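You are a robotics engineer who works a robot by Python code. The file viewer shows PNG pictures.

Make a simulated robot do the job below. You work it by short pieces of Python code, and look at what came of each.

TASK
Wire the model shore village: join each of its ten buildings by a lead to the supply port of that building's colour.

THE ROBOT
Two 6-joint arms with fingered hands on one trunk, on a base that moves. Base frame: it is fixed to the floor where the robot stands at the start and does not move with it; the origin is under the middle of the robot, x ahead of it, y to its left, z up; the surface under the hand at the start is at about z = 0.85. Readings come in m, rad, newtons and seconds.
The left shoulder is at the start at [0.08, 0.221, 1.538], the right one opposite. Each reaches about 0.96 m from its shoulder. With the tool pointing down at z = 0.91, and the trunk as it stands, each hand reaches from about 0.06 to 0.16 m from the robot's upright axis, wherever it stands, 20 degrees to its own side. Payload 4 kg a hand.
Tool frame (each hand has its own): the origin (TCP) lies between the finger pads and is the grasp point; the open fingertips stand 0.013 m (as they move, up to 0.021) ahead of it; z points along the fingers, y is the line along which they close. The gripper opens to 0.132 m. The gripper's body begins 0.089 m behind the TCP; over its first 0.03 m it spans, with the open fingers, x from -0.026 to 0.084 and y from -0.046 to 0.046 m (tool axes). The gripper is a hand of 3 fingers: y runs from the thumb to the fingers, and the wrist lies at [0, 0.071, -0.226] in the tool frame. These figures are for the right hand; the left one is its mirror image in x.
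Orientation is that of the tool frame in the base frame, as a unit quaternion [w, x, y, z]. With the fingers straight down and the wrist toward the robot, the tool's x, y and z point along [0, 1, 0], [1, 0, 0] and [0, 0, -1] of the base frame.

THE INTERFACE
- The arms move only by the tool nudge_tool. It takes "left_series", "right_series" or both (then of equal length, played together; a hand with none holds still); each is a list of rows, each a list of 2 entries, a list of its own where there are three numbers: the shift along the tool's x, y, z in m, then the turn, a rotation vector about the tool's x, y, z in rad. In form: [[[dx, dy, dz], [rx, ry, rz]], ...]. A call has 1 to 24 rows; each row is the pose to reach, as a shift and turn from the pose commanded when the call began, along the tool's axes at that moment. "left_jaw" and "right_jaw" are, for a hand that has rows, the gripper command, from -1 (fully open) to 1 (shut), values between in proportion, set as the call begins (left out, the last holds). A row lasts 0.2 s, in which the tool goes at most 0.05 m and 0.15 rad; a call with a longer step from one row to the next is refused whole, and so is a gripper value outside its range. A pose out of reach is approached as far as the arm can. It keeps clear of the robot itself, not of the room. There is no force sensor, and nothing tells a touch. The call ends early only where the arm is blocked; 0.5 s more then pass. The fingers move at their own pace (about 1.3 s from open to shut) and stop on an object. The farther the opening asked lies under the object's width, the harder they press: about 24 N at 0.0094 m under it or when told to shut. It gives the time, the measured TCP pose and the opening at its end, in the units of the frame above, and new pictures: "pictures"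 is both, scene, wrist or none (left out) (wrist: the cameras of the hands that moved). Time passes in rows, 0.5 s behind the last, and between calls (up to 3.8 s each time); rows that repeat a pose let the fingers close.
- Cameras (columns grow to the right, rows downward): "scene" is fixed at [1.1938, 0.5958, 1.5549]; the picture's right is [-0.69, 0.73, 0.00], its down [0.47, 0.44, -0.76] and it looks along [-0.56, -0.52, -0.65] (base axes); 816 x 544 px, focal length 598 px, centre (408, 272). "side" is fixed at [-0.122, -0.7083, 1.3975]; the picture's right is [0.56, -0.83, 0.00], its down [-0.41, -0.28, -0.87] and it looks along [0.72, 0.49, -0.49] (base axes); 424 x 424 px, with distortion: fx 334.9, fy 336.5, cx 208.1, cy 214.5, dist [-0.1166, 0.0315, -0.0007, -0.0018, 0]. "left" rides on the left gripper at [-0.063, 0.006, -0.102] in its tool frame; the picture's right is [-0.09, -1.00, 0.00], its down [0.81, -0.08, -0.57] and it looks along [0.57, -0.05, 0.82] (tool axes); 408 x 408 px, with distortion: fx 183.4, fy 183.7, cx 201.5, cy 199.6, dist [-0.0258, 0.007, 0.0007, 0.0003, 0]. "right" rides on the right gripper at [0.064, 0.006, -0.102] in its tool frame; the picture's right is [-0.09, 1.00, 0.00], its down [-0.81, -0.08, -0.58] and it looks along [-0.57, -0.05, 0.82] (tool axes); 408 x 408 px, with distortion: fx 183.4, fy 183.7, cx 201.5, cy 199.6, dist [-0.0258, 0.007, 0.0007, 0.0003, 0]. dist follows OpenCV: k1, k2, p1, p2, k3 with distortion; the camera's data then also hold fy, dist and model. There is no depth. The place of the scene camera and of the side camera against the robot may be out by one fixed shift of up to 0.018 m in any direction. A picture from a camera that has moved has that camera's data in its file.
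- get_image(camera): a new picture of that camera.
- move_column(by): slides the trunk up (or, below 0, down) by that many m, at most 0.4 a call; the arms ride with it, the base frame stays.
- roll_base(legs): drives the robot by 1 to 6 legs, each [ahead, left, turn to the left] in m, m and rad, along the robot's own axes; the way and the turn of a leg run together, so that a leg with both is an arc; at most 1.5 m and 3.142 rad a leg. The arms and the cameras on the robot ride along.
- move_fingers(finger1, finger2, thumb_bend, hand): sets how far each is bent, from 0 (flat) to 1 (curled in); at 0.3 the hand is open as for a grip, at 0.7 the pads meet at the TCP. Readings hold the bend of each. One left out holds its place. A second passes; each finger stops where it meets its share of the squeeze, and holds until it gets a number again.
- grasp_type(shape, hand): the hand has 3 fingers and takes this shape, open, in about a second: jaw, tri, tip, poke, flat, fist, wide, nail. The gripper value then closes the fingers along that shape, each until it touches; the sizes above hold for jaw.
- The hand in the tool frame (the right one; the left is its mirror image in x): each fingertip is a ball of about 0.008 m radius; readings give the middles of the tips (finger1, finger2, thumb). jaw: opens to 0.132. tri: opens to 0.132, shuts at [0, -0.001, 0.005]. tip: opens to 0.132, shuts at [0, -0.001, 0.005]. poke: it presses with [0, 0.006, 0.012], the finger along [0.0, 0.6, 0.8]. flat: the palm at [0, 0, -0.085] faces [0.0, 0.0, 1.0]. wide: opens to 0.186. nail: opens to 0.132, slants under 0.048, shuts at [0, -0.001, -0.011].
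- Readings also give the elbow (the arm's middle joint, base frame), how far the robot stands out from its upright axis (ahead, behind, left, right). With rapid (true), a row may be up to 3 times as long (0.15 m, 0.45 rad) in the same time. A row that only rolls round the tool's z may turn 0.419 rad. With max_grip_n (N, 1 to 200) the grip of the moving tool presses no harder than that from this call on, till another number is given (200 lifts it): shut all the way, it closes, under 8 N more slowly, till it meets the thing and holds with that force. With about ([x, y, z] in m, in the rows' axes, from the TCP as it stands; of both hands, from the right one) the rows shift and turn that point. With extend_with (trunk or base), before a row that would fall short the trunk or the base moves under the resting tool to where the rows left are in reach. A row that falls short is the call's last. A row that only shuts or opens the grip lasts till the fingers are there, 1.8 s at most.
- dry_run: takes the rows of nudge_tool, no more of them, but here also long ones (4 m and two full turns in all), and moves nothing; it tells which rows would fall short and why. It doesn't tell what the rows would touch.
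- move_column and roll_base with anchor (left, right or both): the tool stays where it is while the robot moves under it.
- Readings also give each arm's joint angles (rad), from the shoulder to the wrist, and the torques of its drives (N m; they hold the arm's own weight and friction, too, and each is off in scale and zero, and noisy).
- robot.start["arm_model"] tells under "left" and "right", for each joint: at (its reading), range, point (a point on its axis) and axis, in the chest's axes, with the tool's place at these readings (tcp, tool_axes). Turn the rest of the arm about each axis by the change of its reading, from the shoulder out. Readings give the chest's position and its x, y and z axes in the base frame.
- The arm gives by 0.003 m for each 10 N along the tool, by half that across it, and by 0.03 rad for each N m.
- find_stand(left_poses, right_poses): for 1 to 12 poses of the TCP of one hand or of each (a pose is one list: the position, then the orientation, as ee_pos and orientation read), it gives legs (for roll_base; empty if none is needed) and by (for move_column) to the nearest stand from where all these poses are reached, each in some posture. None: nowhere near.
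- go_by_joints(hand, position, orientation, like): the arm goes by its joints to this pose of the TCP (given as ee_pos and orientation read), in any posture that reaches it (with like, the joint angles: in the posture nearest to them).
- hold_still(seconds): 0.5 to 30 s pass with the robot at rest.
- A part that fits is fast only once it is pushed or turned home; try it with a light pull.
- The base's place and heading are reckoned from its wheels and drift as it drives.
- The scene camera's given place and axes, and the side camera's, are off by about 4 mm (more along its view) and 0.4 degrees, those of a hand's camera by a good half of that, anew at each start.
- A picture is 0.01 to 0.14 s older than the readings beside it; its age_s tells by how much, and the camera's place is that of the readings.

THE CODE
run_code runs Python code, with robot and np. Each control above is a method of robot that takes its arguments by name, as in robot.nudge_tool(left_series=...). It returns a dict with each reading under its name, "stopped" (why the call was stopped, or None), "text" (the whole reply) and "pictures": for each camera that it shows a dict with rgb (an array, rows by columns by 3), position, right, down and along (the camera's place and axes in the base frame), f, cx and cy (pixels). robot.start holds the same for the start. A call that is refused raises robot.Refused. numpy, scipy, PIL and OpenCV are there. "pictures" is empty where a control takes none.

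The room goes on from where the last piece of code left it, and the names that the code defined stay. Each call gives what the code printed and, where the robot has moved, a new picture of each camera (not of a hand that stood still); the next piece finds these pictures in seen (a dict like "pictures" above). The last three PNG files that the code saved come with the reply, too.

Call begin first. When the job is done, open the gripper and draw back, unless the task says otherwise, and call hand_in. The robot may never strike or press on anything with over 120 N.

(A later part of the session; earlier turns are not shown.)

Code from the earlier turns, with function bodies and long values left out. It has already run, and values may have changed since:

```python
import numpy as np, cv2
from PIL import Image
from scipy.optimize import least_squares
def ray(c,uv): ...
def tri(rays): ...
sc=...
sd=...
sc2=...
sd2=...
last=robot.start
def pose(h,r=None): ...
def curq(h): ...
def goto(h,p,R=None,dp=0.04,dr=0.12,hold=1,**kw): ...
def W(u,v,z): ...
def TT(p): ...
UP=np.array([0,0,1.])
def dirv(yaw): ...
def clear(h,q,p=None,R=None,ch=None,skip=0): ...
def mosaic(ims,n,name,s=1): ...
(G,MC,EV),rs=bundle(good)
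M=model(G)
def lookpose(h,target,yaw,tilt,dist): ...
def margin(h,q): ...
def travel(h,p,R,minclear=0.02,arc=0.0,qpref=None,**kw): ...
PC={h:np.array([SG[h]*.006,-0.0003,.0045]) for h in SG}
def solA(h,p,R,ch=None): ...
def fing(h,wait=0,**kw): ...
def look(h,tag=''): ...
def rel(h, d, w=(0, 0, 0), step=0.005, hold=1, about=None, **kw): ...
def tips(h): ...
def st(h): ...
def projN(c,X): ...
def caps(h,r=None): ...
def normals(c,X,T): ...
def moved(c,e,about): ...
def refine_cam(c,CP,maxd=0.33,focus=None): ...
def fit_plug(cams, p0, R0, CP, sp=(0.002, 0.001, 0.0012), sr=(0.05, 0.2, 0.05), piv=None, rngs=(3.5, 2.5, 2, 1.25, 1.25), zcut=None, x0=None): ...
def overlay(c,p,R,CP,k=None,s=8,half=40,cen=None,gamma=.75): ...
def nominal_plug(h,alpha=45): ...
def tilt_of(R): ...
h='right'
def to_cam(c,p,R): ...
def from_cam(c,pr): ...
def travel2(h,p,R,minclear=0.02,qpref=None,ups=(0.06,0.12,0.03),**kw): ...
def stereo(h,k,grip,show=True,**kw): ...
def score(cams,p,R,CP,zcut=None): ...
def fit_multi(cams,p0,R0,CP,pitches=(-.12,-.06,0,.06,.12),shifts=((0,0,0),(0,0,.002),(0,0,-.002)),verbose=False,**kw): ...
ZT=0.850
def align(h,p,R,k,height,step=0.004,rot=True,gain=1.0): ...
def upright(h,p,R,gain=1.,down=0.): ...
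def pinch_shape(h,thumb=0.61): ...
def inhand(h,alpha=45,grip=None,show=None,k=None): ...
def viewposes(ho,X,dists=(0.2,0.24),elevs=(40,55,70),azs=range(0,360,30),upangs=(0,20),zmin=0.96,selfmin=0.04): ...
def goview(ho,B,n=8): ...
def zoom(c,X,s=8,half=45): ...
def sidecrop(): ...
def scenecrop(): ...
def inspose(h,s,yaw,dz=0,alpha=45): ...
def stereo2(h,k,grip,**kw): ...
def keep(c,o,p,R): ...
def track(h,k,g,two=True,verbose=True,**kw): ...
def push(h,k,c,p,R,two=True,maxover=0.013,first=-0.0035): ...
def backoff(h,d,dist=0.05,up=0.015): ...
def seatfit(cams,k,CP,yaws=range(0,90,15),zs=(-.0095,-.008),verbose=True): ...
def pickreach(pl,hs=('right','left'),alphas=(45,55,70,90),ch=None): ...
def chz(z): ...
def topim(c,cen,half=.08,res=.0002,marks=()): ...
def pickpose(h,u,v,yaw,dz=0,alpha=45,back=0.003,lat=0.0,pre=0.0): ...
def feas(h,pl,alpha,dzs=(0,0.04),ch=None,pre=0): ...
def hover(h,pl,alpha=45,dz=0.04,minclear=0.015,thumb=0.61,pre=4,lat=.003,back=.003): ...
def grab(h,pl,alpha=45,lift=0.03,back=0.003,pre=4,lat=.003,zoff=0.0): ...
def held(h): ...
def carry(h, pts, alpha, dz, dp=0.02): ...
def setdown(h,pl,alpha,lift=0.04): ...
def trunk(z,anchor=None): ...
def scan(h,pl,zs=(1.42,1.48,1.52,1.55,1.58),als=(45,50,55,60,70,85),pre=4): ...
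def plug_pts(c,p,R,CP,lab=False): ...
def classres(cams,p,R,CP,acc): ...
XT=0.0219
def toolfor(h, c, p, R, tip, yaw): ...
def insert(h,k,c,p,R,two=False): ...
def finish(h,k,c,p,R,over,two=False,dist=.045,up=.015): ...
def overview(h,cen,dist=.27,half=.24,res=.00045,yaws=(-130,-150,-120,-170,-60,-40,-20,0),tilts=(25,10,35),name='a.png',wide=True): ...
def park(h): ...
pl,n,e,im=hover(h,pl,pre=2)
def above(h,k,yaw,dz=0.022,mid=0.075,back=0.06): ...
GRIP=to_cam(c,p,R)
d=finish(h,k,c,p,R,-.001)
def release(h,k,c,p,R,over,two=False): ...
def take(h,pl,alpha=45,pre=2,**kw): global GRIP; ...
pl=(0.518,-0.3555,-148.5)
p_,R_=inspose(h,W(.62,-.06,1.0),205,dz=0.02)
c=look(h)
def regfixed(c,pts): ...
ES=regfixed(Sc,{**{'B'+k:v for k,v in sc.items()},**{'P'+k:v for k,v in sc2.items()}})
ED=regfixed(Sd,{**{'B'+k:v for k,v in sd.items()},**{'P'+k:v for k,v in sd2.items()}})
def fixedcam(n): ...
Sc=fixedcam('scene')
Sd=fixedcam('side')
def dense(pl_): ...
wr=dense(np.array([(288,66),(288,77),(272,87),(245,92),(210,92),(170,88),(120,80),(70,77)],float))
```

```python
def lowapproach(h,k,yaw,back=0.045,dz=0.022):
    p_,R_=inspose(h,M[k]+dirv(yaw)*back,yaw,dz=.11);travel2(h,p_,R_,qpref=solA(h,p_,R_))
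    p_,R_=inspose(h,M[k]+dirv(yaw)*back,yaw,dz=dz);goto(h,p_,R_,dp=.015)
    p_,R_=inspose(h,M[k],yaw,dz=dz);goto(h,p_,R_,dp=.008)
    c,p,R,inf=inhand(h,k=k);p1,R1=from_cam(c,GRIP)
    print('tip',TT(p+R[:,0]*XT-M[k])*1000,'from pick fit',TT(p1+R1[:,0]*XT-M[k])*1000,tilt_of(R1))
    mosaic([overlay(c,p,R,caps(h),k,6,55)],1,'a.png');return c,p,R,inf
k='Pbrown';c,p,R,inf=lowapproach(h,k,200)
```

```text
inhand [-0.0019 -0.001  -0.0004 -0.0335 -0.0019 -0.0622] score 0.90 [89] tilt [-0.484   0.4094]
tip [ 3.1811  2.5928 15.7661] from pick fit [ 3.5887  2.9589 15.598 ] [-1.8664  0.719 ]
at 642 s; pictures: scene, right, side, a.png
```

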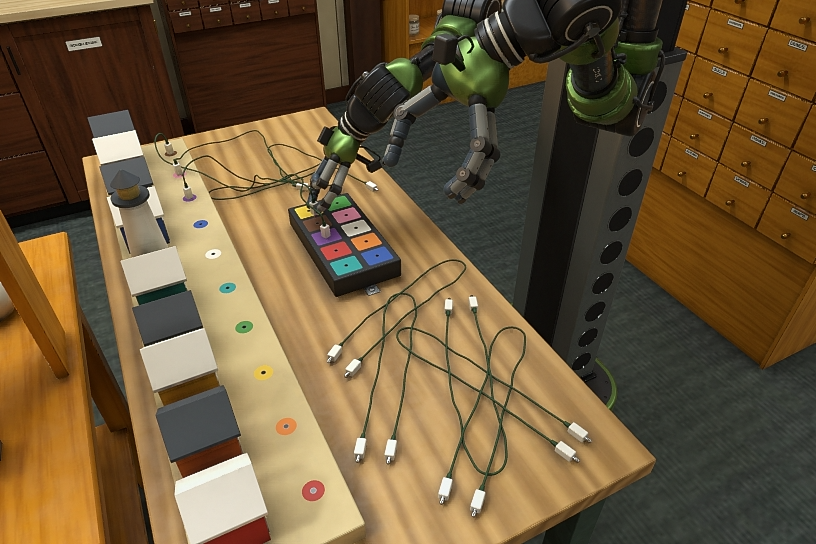

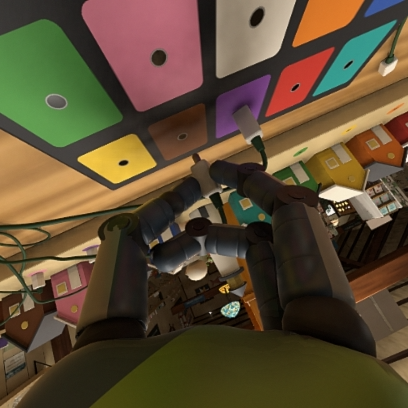

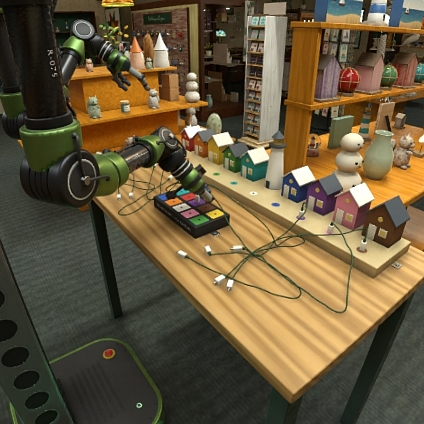

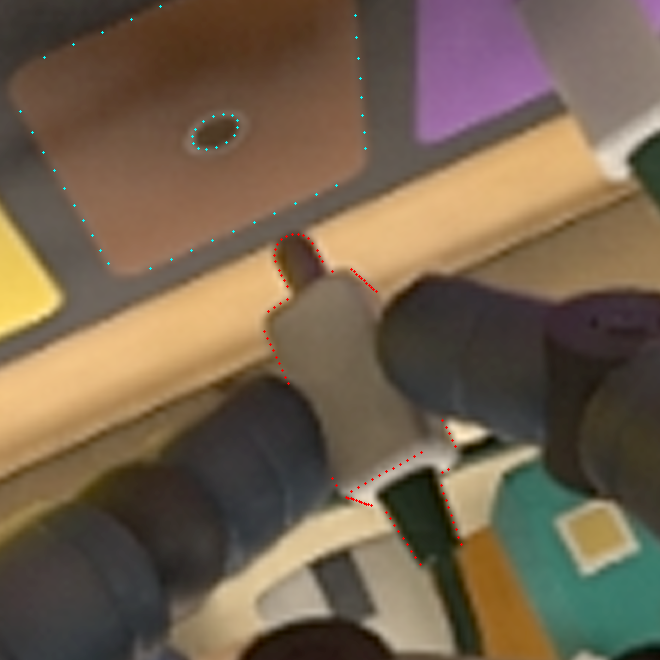

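```python
ok,c,o,p,R,over=insert(h,k,c,p,R)
if ok: d=finish(h,k,c,p,R,over,up=.008)
```

```text
tip [ 0.85 -0.57  6.43] tilt [ 0.4 -0.1] dx [ 0.2 -0.  -0.  -0.2  0.2  0.2] rms 0.24 tq [ 8.12  6.01 -0.84  0.49]
tip [-0.18  0.18  2.26] tilt [0.1 0.1] dx [-0.1  0.   0.  -0.  -0.3 -0.3] rms 0.30 tq [ 8.35  5.86 -0.88  0.54]
tip [ 0.99  0.25 -2.01] tilt [3.8 0.2] dx [-0.5 -0.3  0.  -0.6  3.5  1.1] rms 0.36 tq [ 7.28  4.73 -0.5   0.37]
tip [ 0.63  0.24 -3.77] tilt [ 1.4 -0.9] dx [-0.3 -0.3 -0.1 -0.6 -2.7  0.2] rms 0.27 tq [ 6.85  3.45 -0.27  0.25]
tip [ 0.55  0.19 -4.68] tilt [ 1.3 -1.2] dx [-0.6 -0.4  0.  -0.4 -0.2  0.3] rms 0.29 tq [ 5.91  2.21 -0.33  0.1 ]
tip [ 1.35  0.43 -5.37] tilt [ 2.5 -3.2] dx [-0.8 -0.6 -0.2  0.2  0.3  2.2] rms 0.40 tq [ 4.58  1.19 -0.01  0.07]
tip [ 0.48 -0.13 -9.34] tilt [-0.7 -3.1] dx [ 0.1 -0.1  0.   2.6 -2.9 -1.1] rms 0.34 tq [ 5.25  2.54 -0.26  0.19]
seated 6.2
Pbrown tip [-0.09 -0.12 -9.3 ] tilt [-0.8 -2. ] score 0.87 [-9.3, -9.5, -8.7, -7.8]
[0.6571 0.0456 0.9082] f1 [0.651 0.069 0.905] [0.0118 0.0209 0.0046] [ 1.43  8.31  5.33 -0.79  0.42  0.14]
Pbrown tip [ 0.01  0.01 -9.29] tilt [ 2.4 -1. ] score 0.90 [-9.3, -9.3, -9.3, -8.6]
at 652 s; pictures: scene, right, side, a.png, b.png
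```

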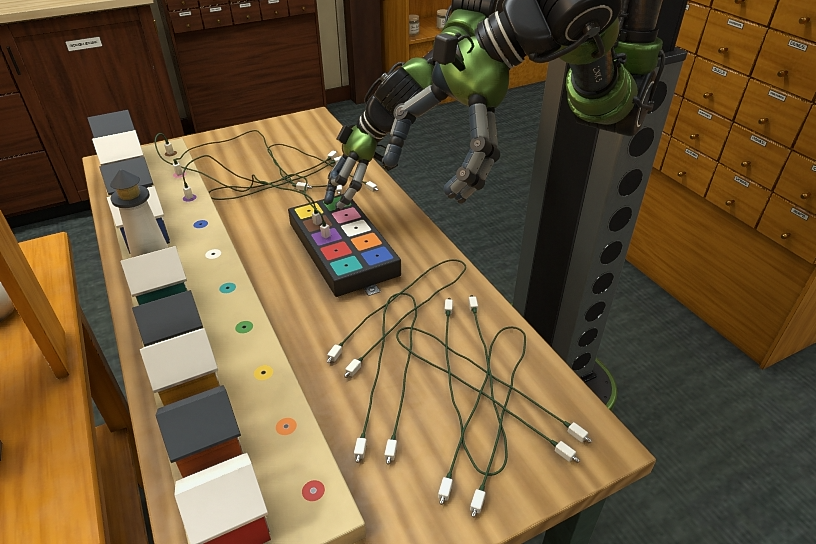

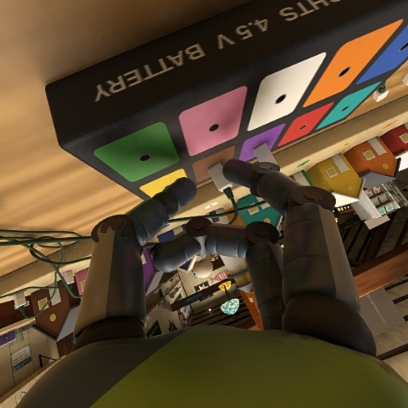

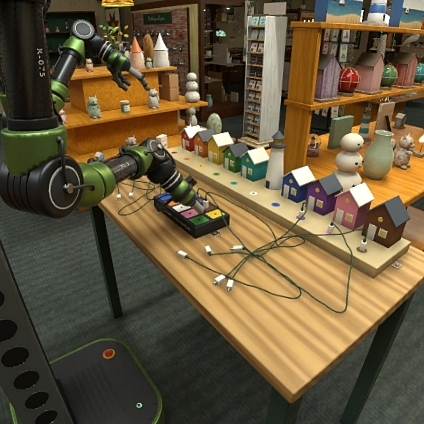

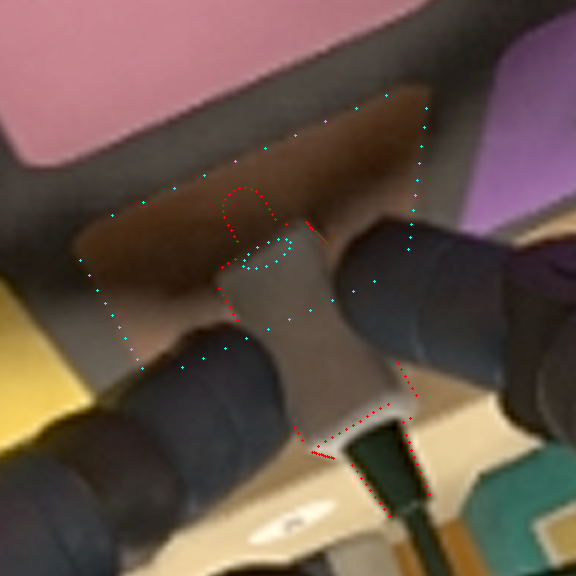

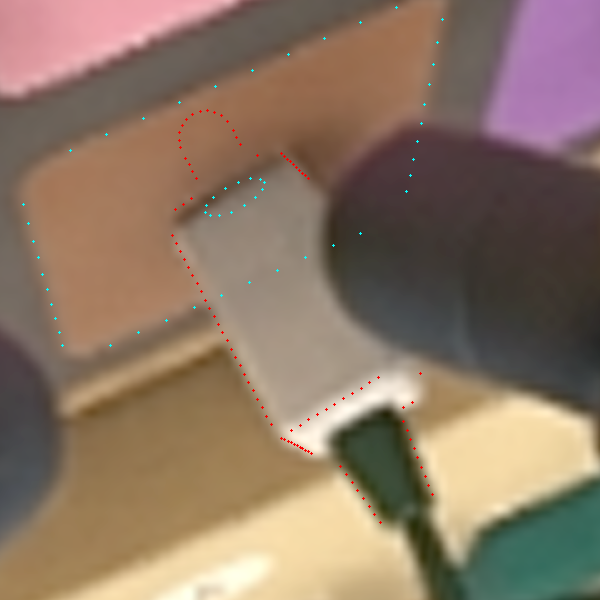

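```python
print(d, pose('right'))
```

```text
[-0.9994  0.0338  0.    ] (array([ 0.5898, -0.178 ,  0.9213]), array([[-0.6337,  0.3022,  0.7121],
       [ 0.4626,  0.8859,  0.0357],
       [-0.62  ,  0.3521, -0.7012]]))
at 652 s; pictures: none, as the robot has not moved
```

```python
h='right'
rel(h,d*.04+UP*.03,step=.01)
print(TT(pose(h)[0]))
c=look(h);Image.fromarray(cv2.resize(c['rgb'],None,fx=2,fy=2,interpolation=cv2.INTER_CUBIC)).save('a.png')
```

```text
[0.5775 0.0174 0.9506]
at 654 s; pictures: scene, right, side, a.png
```

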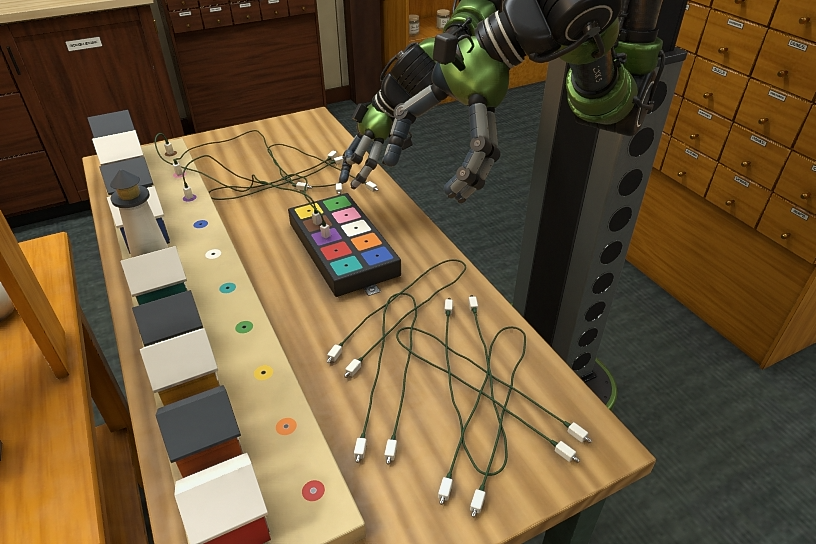

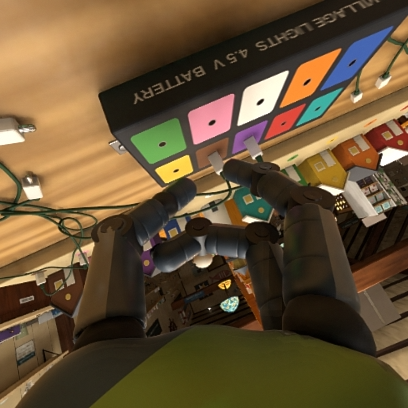

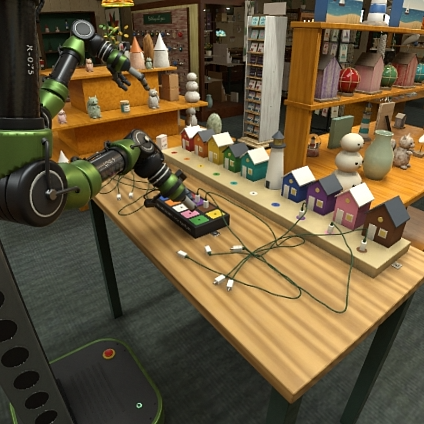

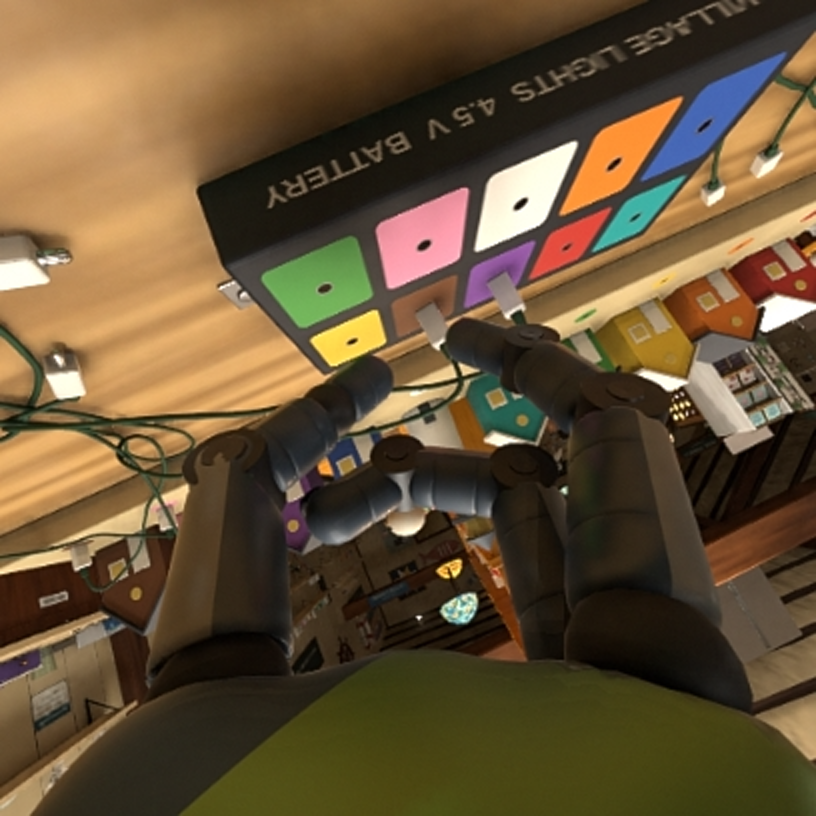

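```python
rel(h,UP*.06+W(-.0,-.05,0),step=.015)
rel(h,W(.03,-.12,.03),step=.03)
c,f=overview(h,(.60,-.17),dist=.25,half=.2,res=.0004)
```

```text
[[   0.5163   -0.2415 -141.0694]
 [   0.5087   -0.2124 -175.7964]
 [   0.6249   -0.1396  141.3621]
 [   0.5564   -0.0961   69.5629]
 [   0.489    -0.0723  107.0083]]
at 661 s; pictures: scene, right, side, a.png
```

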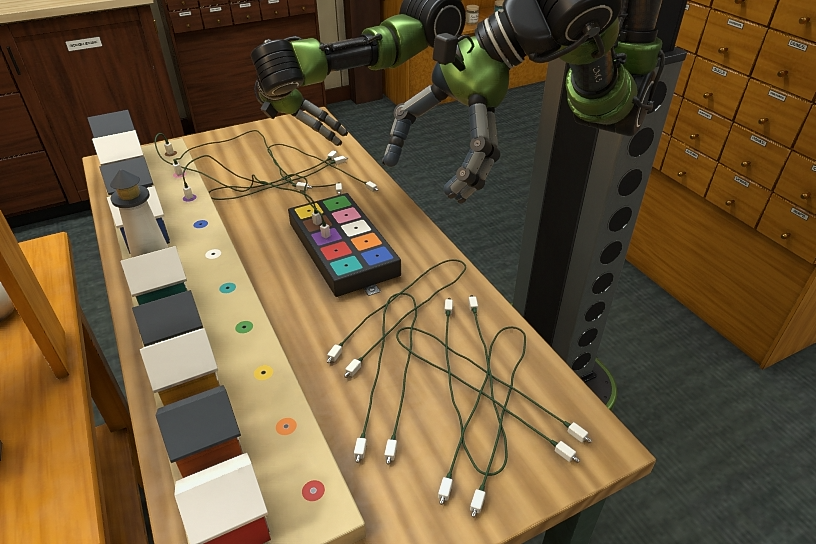

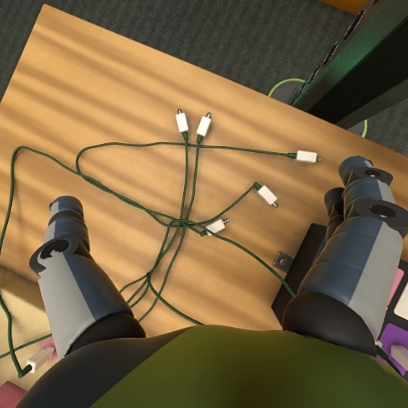

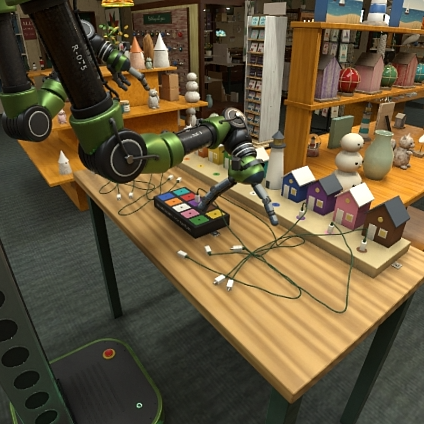

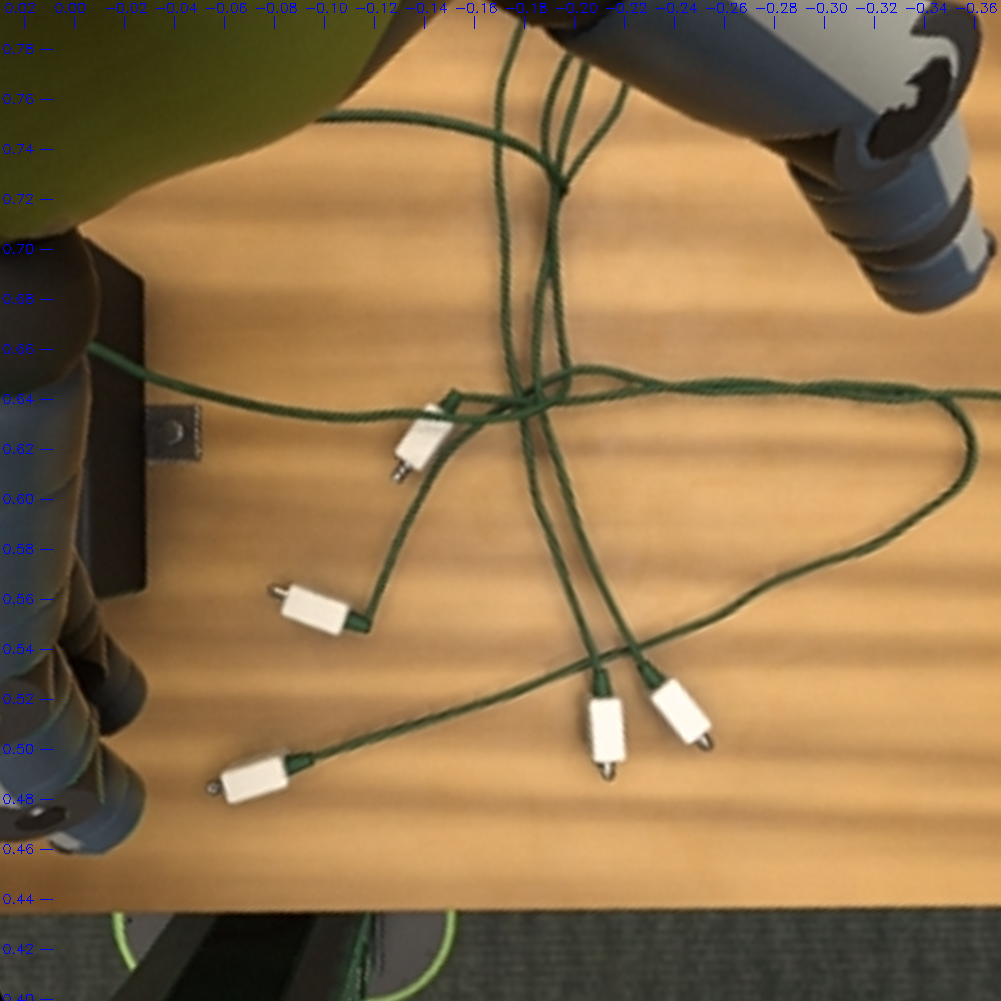

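```python
park('right')
h='left'
try:
    c,f=overview(h,(.61,.46),dist=.27,half=.25,res=.00045)
except Exception as e: print(e)
print(curq('left'),curq('right'))
```

```text
[[   0.6238    0.2486   -6.0555]
 [   0.5275    0.3379 -121.6375]
 [   0.74      0.3497   39.2488]
 [   0.4861    0.3506 -112.9565]
 [   0.7258    0.3909   31.1682]
 [   0.7721    0.5271   55.9459]
 [   0.7363    0.5479   53.8108]
 [   0.6982    0.631    45.8141]
 [   0.6703    0.664    41.9241]]
[ 0.698 -0.113  0.     1.833  0.904 -1.749  0.792] [ 0.548 -0.073  0.     2.407  0.819 -1.712  1.511]
at 673 s; pictures: scene, right, left, side, a.png
```

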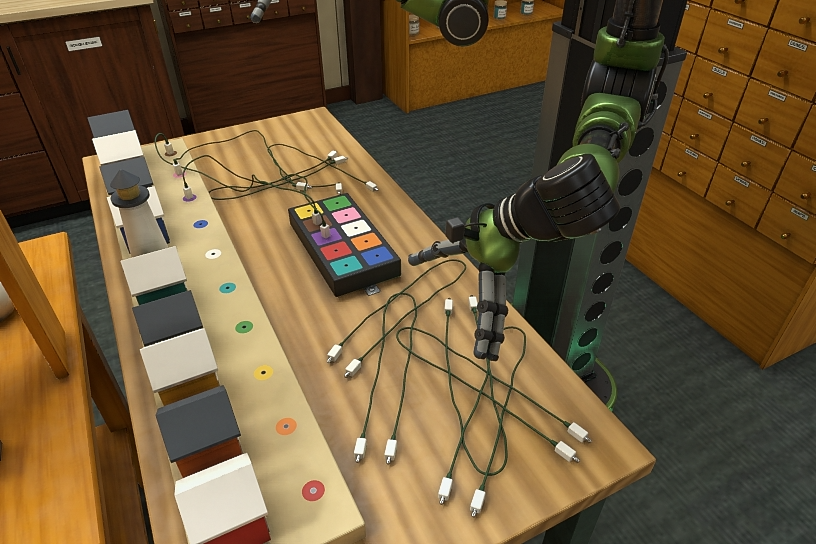

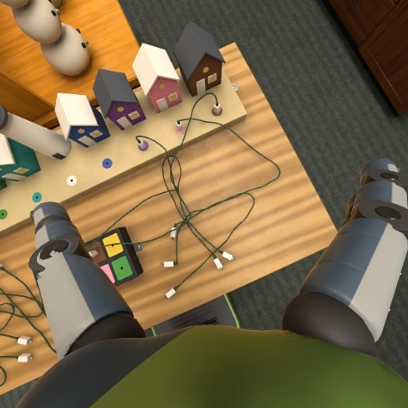

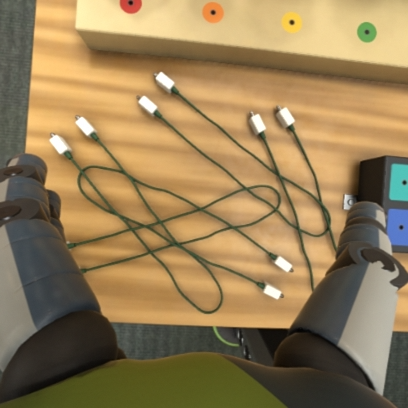

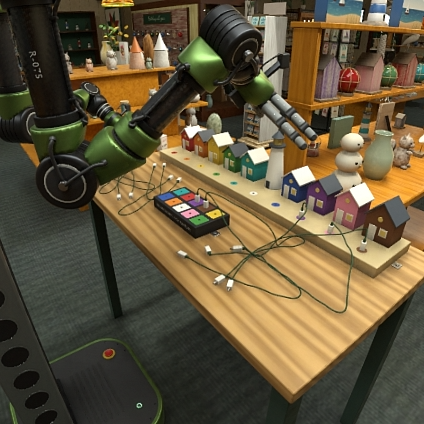

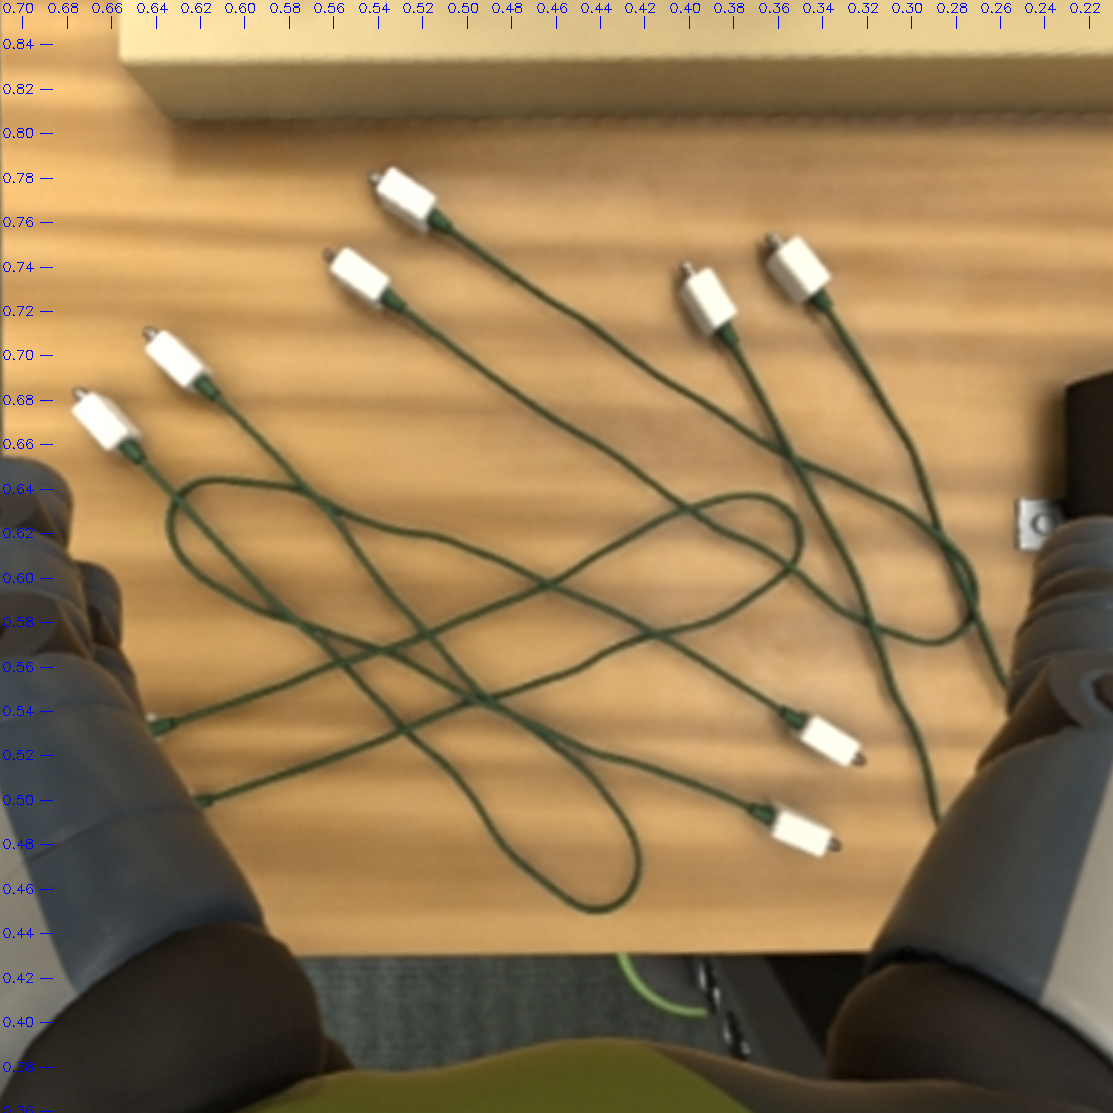

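```python
h='left';CU=[]
for cen in [(.61,.32),(.60,.42),(.56,.52),(.61,.59)]:
    done=False
    for y_ in (0,-20,20,40,60):
        p_,R_=lookpose(h,W(*cen,ZT),y_,33,.155);q=solA(h,p_,R_)
        if q is None or margin(h,q)<.1: continue
        print(cen,y_,clear(h,q,p_,R_))
        try: travel2(h,p_,R_,minclear=.012,qpref=q);done=True;break
        except RuntimeError as e: print(e)
    if done: CU.append((cen,look(h)))
def enh(im):
    g=im.astype(float);g=np.clip((g/140.)**0.8*255,0,255);return g.astype(np.uint8)
ims=[enh(topim(c,cen,.065,.00018)) for cen,c in CU]
mosaic(ims[:2],2,'a.png');mosaic(ims[2:],2,'b.png')
```

```text
(0.61, 0.32) 0 (-0.0046, 'box', 2)
no path: [('slerp', 5, {'margin': np.float64(0.198), 'jump': 0.115, 'err': 0.0, 'q': array([ 0.2572, -0.23  ,  0.    ,  1.608 ,  0.8931, -1.2126,  0.8305]), 'clear': (-0.0046, 'box', 2), 'self': 0.272}), ('wrist', 59, {'margin': np.float64(-0.028), 'jump': 0.061, 'err': 0.0, 'q': array([ 0.2571, -0.2299,  0.    ,  1.6077, -2.2485,  1.2126, -2.311 ]), 'clear': (-0.0046, 'box', 2), 'self': 0.261}), ('joint', 59, {'margin': np.float64(0.24), 'jump': 0.061, 'err': 0.0, 'q': array([ 0.2571, -0.2299,  0.    ,  1.6077, -2.2485,  1.2126, -2.311 ]), 'clear': (-0.0046, 'box', 2), 'self': 0.276}), ('wrist', 5, {'margin': np.float64(0.189), 'jump': 0.116, 'err': 0.0, 'q': array([ 0.2572, -0.23  ,  0.    ,  1.608 ,  0.8931, -1.2126,  0.8305]), 'clear': (-0.0046, 'box', 2), 'self': 0.271}), ('joint', 5, {'margin': np.float64(0.24), 'jump': 0.107, 'err': 0.0, 'q': array([ 0.2572, -0.23  ,  0.    ,  1.608 ,  0.8931, -1.2126,  0.8305]), 'clear': (-0.0046, 'box', 2), 'self': 0.276})]
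(0.61, 0.32) -20 (-0.0046, 'box', 2)
no path: [('slerp', 5, {'margin': 0.3, 'jump': 0.08, 'err': 0.0, 'q': array([ 0.3355, -0.1233,  0.    ,  1.5103,  0.8644, -1.5437,  0.5659]), 'clear': (-0.0046, 'box', 2), 'self': 0.28}), ('wrist', 61, {'margin': np.float64(-0.071), 'jump': 0.065, 'err': 0.0, 'q': array([ 0.3354, -0.1232,  0.    ,  1.51  , -2.2772,  1.5436, -2.5756]), 'clear': (-0.0046, 'box', 2), 'self': 0.256}), ('joint', 62, {'margin': 0.311, 'jump': 0.066, 'err': 0.0, 'q': array([ 0.3354, -0.1232,  0.    ,  1.51  , -2.2772,  1.5436, -2.5756]), 'clear': (-0.0046, 'box', 2), 'self': 0.284}), ('wrist', 5, {'margin': np.float64(0.296), 'jump': 0.081, 'err': 0.0, 'q': array([ 0.3355, -0.1233,  0.    ,  1.5103,  0.8644, -1.5437,  0.5659]), 'clear': (-0.0046, 'box', 2), 'self': 0.28}), ('joint', 5, {'margin': 0.299, 'jump': 0.073, 'err': 0.0, 'q': array([ 0.3355, -0.1233,  0.    ,  1.5103,  0.8644, -1.5437,  0.5659]), 'clear': (-0.0046, 'box', 2), 'self': 0.284})]
(0.61, 0.32) 20 (-0.0046, 'box', 2)
no path: [('slerp', 5, {'margin': np.float64(0.138), 'jump': 0.197, 'err': 0.0, 'q': array([ 0.1098, -0.2971,  0.    ,  1.6628,  0.7972, -0.8356,  1.1963]), 'clear': (-0.0046, 'box', 2), 'self': 0.267}), ('wrist', 58, {'margin': np.float64(0.051), 'jump': 0.06, 'err': 0.0, 'q': array([ 0.1097, -0.297 ,  0.    ,  1.6625, -2.3445,  0.8356, -1.9451]), 'clear': (-0.0046, 'box', 2), 'self': 0.263}), ('joint', 57, {'margin': np.float64(0.219), 'jump': 0.061, 'err': 0.0, 'q': array([ 0.1097, -0.297 ,  0.    ,  1.6625, -2.3445,  0.8356, -1.9451]), 'clear': (-0.0046, 'box', 2), 'self': 0.274}), ('wrist', 5, {'margin': np.float64(0.144), 'jump': 0.191, 'err': 0.0, 'q': array([ 0.1098, -0.2971,  0.    ,  1.6628,  0.7972, -0.8356,  1.1963]), 'clear': (-0.0046, 'box', 2), 'self': 0.267}),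 ('joint', 6, {'margin': np.float64(0.222), 'jump': 0.152, 'err': 0.0, 'q': array([ 0.1097, -0.2971,  0.    ,  1.6628,  0.7972, -0.8356,  1.1963]), 'clear': (-0.0046, 'box', 2), 'self': 0.274})]
(0.61, 0.32) 40 (0.0069, 'box', 2)
no path: [('slerp', 6, {'margin': np.float64(0.106), 'jump': 0.381, 'err': 0.0, 'q': array([-0.0775, -0.3057,  0.    ,  1.6694,  0.3495, -0.533 ,  1.8986]), 'clear': (0.0069, 'box', 2), 'self': 0.265}), ('wrist', 9, {'margin': np.float64(0.184), 'jump': 0.145, 'err': 0.0, 'q': array([-0.0775, -0.3057,  0.    ,  1.6694,  0.3495, -0.533 ,  1.8986]), 'clear': (0.0069, 'box', 2), 'self': 0.271}), ('joint', 10, {'margin': np.float64(0.249), 'jump': 0.122, 'err': 0.0, 'q': array([-0.0775, -0.3057,  0.    ,  1.6694,  0.3495, -0.533 ,  1.8986]), 'clear': (0.0069, 'box', 2), 'self': 0.276}), ('wrist', 59, {'margin': 0.07, 'jump': 0.066, 'err': 0.0, 'q': array([-0.0775, -0.3056,  0.    ,  1.6692, -2.7923,  0.533 , -1.2428]), 'clear': (0.0014, 'table', 0), 'self': 0.267}), ('joint', 56, {'margin': 0.07, 'jump': 0.08, 'err': 0.0, 'q': array([-0.0775, -0.3056,  0.    ,  1.6692, -2.7923,  0.533 , -1.2428]), 'clear': (0.0069, 'box', 2), 'self': 0.276})]
(0.61, 0.32) 60 (0.0263, 'table', 1)
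(0.6, 0.42) 0 (0.0288, 'table', 1)
(0.56, 0.52) 0 (0.0288, 'table', 1)
(0.61, 0.59) 0 (0.0288, 'table', 1)
at 681 s; pictures: scene, left, side, a.png, b.png
```

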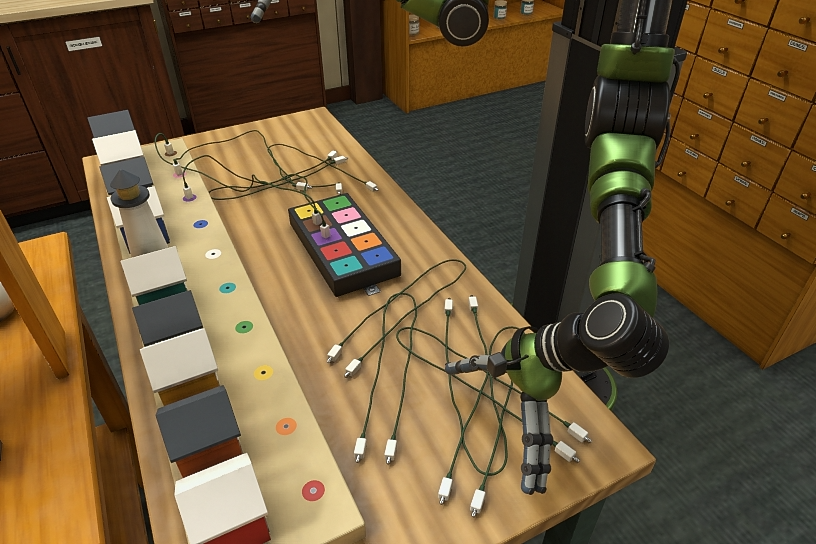

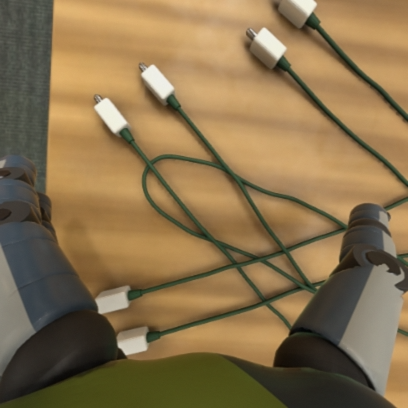

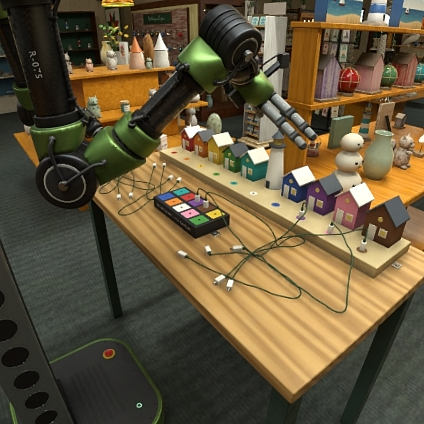

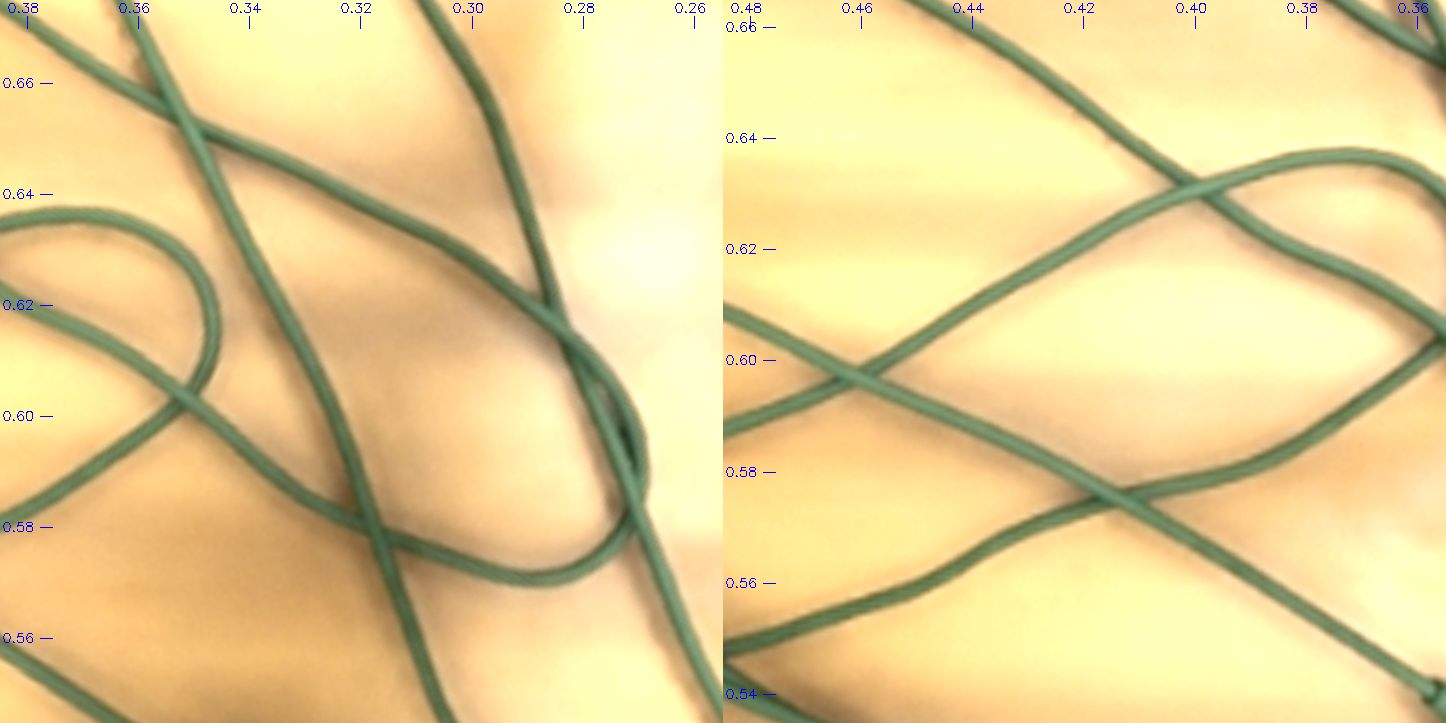

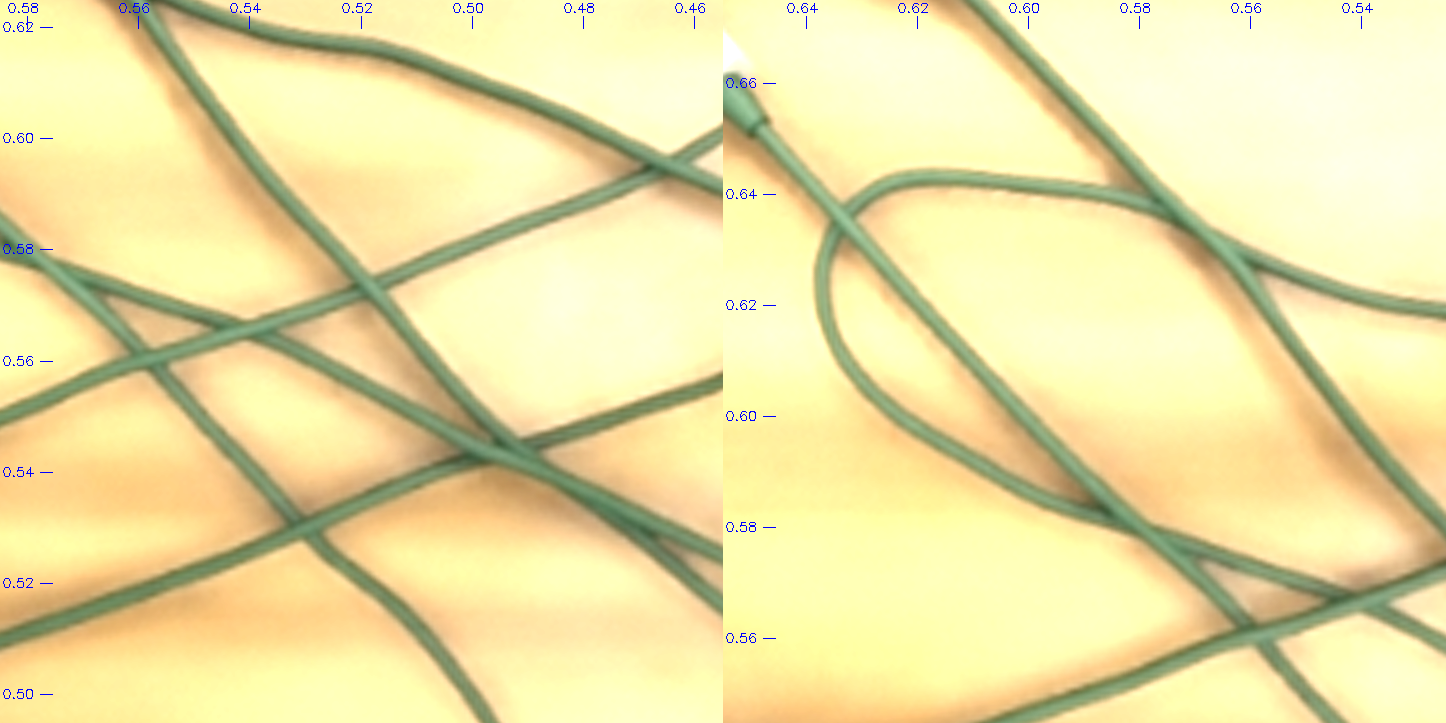

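```python
h='left'
for nm,pl in [('LaL',(.726,.391,31)),('tmp',(.672,.54,50)),('Lbfar',(.772,.527,56)),('LaR',(.74,.35,37)),('Lbnear',(.736,.548,54)),('LcR',(.698,.631,45)),('Ldfar',(.527,.657,110)),('Lefar',(.527,.338,-122))]:
    print(nm);scan(h,pl,zs=(1.38,1.42,1.48,1.55),als=(45,55,70,88))
print(PC,MC)
for k in ['Bred','Borange','Byellow','Bgreen','Bteal','Pred','Pyellow','Pteal']:
    for z in (1.38,1.44,1.5,1.55):
        s=[]
        for y in (110,135,150,165,180,195):
            p,R=inspose(h,M[k],y);q=solA(h,p,R,chz(z));s.append('  -- ' if q is None else '%5.2f'%min(margin(h,q),(abs(q[5])-.12)*2))
        print(k,z,*s)
```

```text
LaL
1.38 [0.34, 0.36, 0.63, 0.53]
1.42 [0.34, 0.36, 0.72, 0.63]
1.48 [0.28, 0.36, 0.88, 0.75]
1.55 [0.2, 0.4, 1.0, 0.86]
tmp
1.38 [0.21, 0.3, 0.6, 0.53]
1.42 [0.21, 0.29, 0.69, 0.63]
1.48 [0.23, 0.3, 0.86, 0.73]
1.55 [0.15, 0.36, 0.98, 0.84]
Lbfar
1.38 [0.41, 0.5, 0.49, 0.43]
1.42 [0.33, 0.5, 0.51, 0.47]
1.48 [0.0, 0.46, 0.55, 0.53]
1.55 [-0.08, -0.04, 0.6, 0.64]
LaR
1.38 [0.39, 0.52, 0.51, 0.44]
1.42 [0.38, 0.53, 0.53, 0.48]
1.48 [0.08, 0.52, 0.58, 0.54]
1.55 [-0.07, 0.08, 0.66, 0.63]
Lbnear
1.38 [0.64, 0.67, 0.6, 0.52]
1.42 [0.41, 0.7, 0.64, 0.56]
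1.48 [0.05, 0.53, 0.7, 0.63]
1.55 [-0.13, 0.11, 0.76, 0.74]
LcR
1.38 [0.76, 0.76, 0.77, 0.5]
1.42 [0.87, 0.86, 0.86, 0.6]
1.48 [0.83, 1.04, 1.0, 0.74]
1.55 [0.77, 0.86, 1.02, 0.77]
Ldfar
1.38 [0.16, 0.02, -0.12, -0.09]
1.42 [0.28, 0.12, -0.07, -0.09]
1.48 [0.48, 0.28, 0.02, -0.1]
1.55 [0.77, 0.53, 0.15, -0.11]
Lefar
1.38 [-0.91, -0.88, -0.82, -0.7]
1.42 [-0.79, -0.77, -0.7, -0.59]
1.48 [-0.6, -0.59, -0.53, -0.42]
1.55 [-9.0, -0.35, -0.32, -0.21]
{'right': array([ 0.006 , -0.0003,  0.0045]), 'left': array([-0.006 , -0.0003,  0.0045])} {'left': array([-0.0005, -0.0011,  0.0015, -0.0008, -0.0031, -0.0036]), 'right': array([-0.001 ,  0.0003, -0.0064,  0.0046, -0.0028,  0.0004])}
Bred 1.38  0.13  0.73  0.96  0.90  0.79  0.65
Bred 1.44   --   0.67  1.01  1.07  0.95  0.79
Bred 1.5   --   0.42  0.74  0.88  0.93  0.90
Bred 1.55   --    --    --   0.55  0.63  0.58
Borange 1.38  0.38  0.91  0.88  0.80  0.67  0.51
Borange 1.44  0.28  0.91  1.05  0.96  0.82  0.65
Borange 1.5   --   0.87  1.02  1.08  0.98  0.80
Borange 1.55   --   0.55  0.76  0.85  0.85  0.77
Byellow 1.38  0.59  0.88  0.82  0.70  0.55  0.39
Byellow 1.44  0.52  1.05  0.98  0.86  0.70  0.52
Byellow 1.5  0.41  1.06  1.14  1.02  0.85  0.67
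Byellow 1.55   --   0.81  0.92  0.95  0.90  0.78
Bgreen 1.38  0.80  0.85  0.75  0.61  0.45  0.29
Bgreen 1.44  0.75  1.01  0.91  0.76  0.59  0.42
Bgreen 1.5  0.68  1.10  1.08  0.91  0.74  0.57
Bgreen 1.55  0.56  0.87  0.93  0.91  0.82  0.63
Bteal 1.38  0.92  0.82  0.69  0.54  0.38  0.23
Bteal 1.44  0.99  0.98  0.84  0.68  0.51  0.37
Bteal 1.5  0.87  1.05  1.01  0.83  0.67  0.55
Bteal 1.55  0.54  0.80  0.81  0.74  0.54   -- 
Pred 1.38  0.54  0.41  0.40  0.29  0.10 -0.08
Pred 1.44  0.69  0.45  0.45  0.37  0.23  0.05
Pred 1.5  0.86  0.45  0.46  0.37  0.36  0.18
Pred 1.55  1.03  0.43  0.42  0.68  0.48  0.30
Pyellow 1.38  0.69  0.52  0.34  0.16 -0.01 -0.15
Pyellow 1.44  0.84  0.66  0.48  0.29  0.12 -0.01
Pyellow 1.5  1.01  0.81  0.61  0.42  0.26  0.14
Pyellow 1.55  1.19  0.94  0.73  0.54  0.39  0.29
Pteal 1.38  0.52  0.42  0.44  0.37  0.16 -0.03
Pteal 1.44  0.37  0.45  0.50  0.48  0.30  0.10
Pteal 1.5  0.37  0.45  0.50  0.48  0.43  0.23
Pteal 1.55  0.89  0.43  0.47  0.45  0.54  0.35
at 681 s; pictures: none, as the robot has not moved
```

```python
h='left'
rel(h,UP*.08,step=.03);print(TT(pose('right')[0]))
trunk(1.44,h)
pl,n,e,im=hover(h,(.726,.391,31),alpha=48,pre=2);Image.fromarray(im).save('c.png');print(pl,tips(h))
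```

```text
[ 0.6388 -0.2501  1.2073]
Traceback (most recent call last):
  File "code95", line 3, in <module>
    trunk(1.44,h)
    ~~~~~^^^^^^^^
  File "code64", line 6, in trunk
    upd(robot.move_column(by=float(by),**({'anchor':anchor} if anchor else {})))
    ~~~^^^^^^^^^^^^^^^^^^^^^^^^^^^^^^^^^^^^^^^^^^^^^^^^^^^^^^^^^^^^^^^^^^^^^^^^^
  File "code21", line 13, in upd
    if 'out of reach' in l: raise Short(l)
                            ^^^^^^^^^^^^^^
Short: left hand out of reach, approached as far as the arm can: row 1
at 685 s; pictures: scene, right, left, side
```

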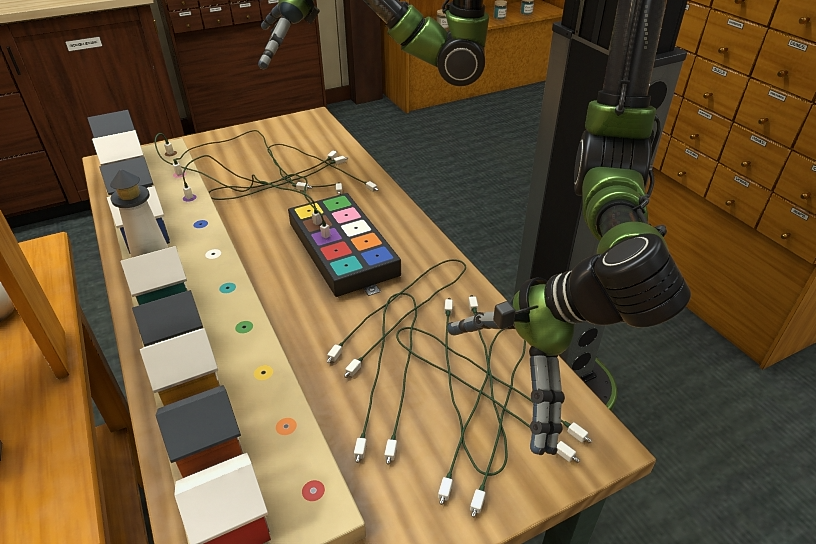

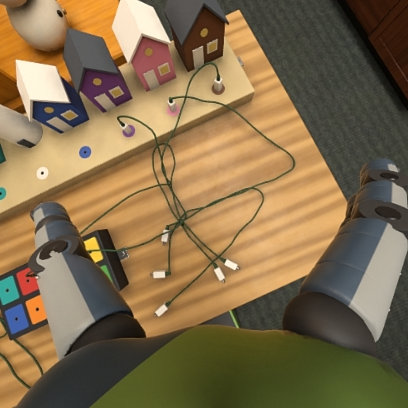

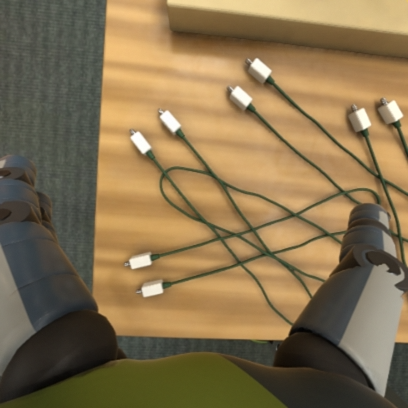

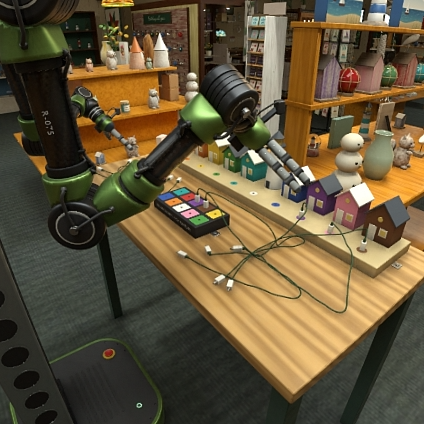

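```python
print(last['text'][:2500]);print(curq('left'),margin('left',curq('left')),last['chest position'])
```

```text
t: 684.8
left_ee_pos: [0.7806, 0.3501, 0.963]
left_orientation: [0.277, 0.165, 0.945, -0.05]
left_grip_width: 0.1852
left_shape: wide
left_bend: [0.02, 0.02, 0.2]
left_fingertips: [[-0.0122, 0.1018, -0.0133], [0.0119, 0.1015, -0.0128], [0.0005, -0.1025, -0.0143]]
left_joint angles: [0.901, 0.152, 0.0, 1.696, 0.92, -2.007, 0.785]
left_joint torques: [-1.85, 12.71, 1.22, 6.29, 0.7, 0.1, 0.15]
left_elbow: [0.4023, 0.2767, 1.0994]
left hand out of reach, approached as far as the arm can: row 1
right_ee_pos: [0.5186, -0.451, 1.1218]
right_orientation: [0.117, 0.884, -0.319, 0.322]
right_grip_width: 0.1858
right_shape: wide
right_bend: [0.02, 0.01, 0.06]
right_fingertips: [[0.0122, 0.1024, -0.0121], [-0.0119, 0.1021, -0.0113], [0.0008, -0.1033, -0.0141]]
right_joint angles: [0.548, -0.072, 0.0, 2.407, 0.819, -1.712, 1.513]
right_joint torques: [1.53, 7.95, 2.87, 4.8, 0.04, 0.93, -0.09]
right_elbow: [0.1882, -0.2008, 1.0861]
trunk travel left (down, up): [-0.716, 0.124]
robot x, y, heading: [0.1789, 0.0419, -0.332]
stands out: [0.527, 0.29, 0.628, 0.463]
chest position: [0.1776, 0.0425, 1.4628]
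chest axes: [[0.9454, -0.3259, -0.0015], [0.3259, 0.9454, -0.0004], [0.0015, -0.0001, 1.0]]
[ 0.901  0.152  0.     1.696  0.92  -2.007  0.785] 0.00012999999999996348 [0.1776, 0.0425, 1.4628]
at 685 s; pictures: none, as the robot has not moved
```

```python
h='left'
p,R=pose(h);rel(h,UP*0+W(.02,-.04,0),w=UP*.25,step=.02);print(curq(h))
pl,n,e,im=hover(h,(.726,.391,31),alpha=48,pre=2);Image.fromarray(im).save('c.png');print(pl,last['left_fingertips'],curq(h))
```

```text
[ 0.775  0.017  0.     1.852  0.895 -1.733  1.033]
hover fit [ 0.7261  0.3912 31.5903] 28 0.14
near fit [ 0.7249  0.3907 31.8166] 38 0.14
[ 0.7249  0.3907 31.8166] [[-0.0124, 0.0115, 0.0058], [0.0114, -0.0216, -0.0448], [-0.0001, -0.0239, 0.0041]] [ 0.07  -0.183  0.     1.669  0.496 -0.353  1.885]
at 695 s; pictures: scene, left, side, c.png
```

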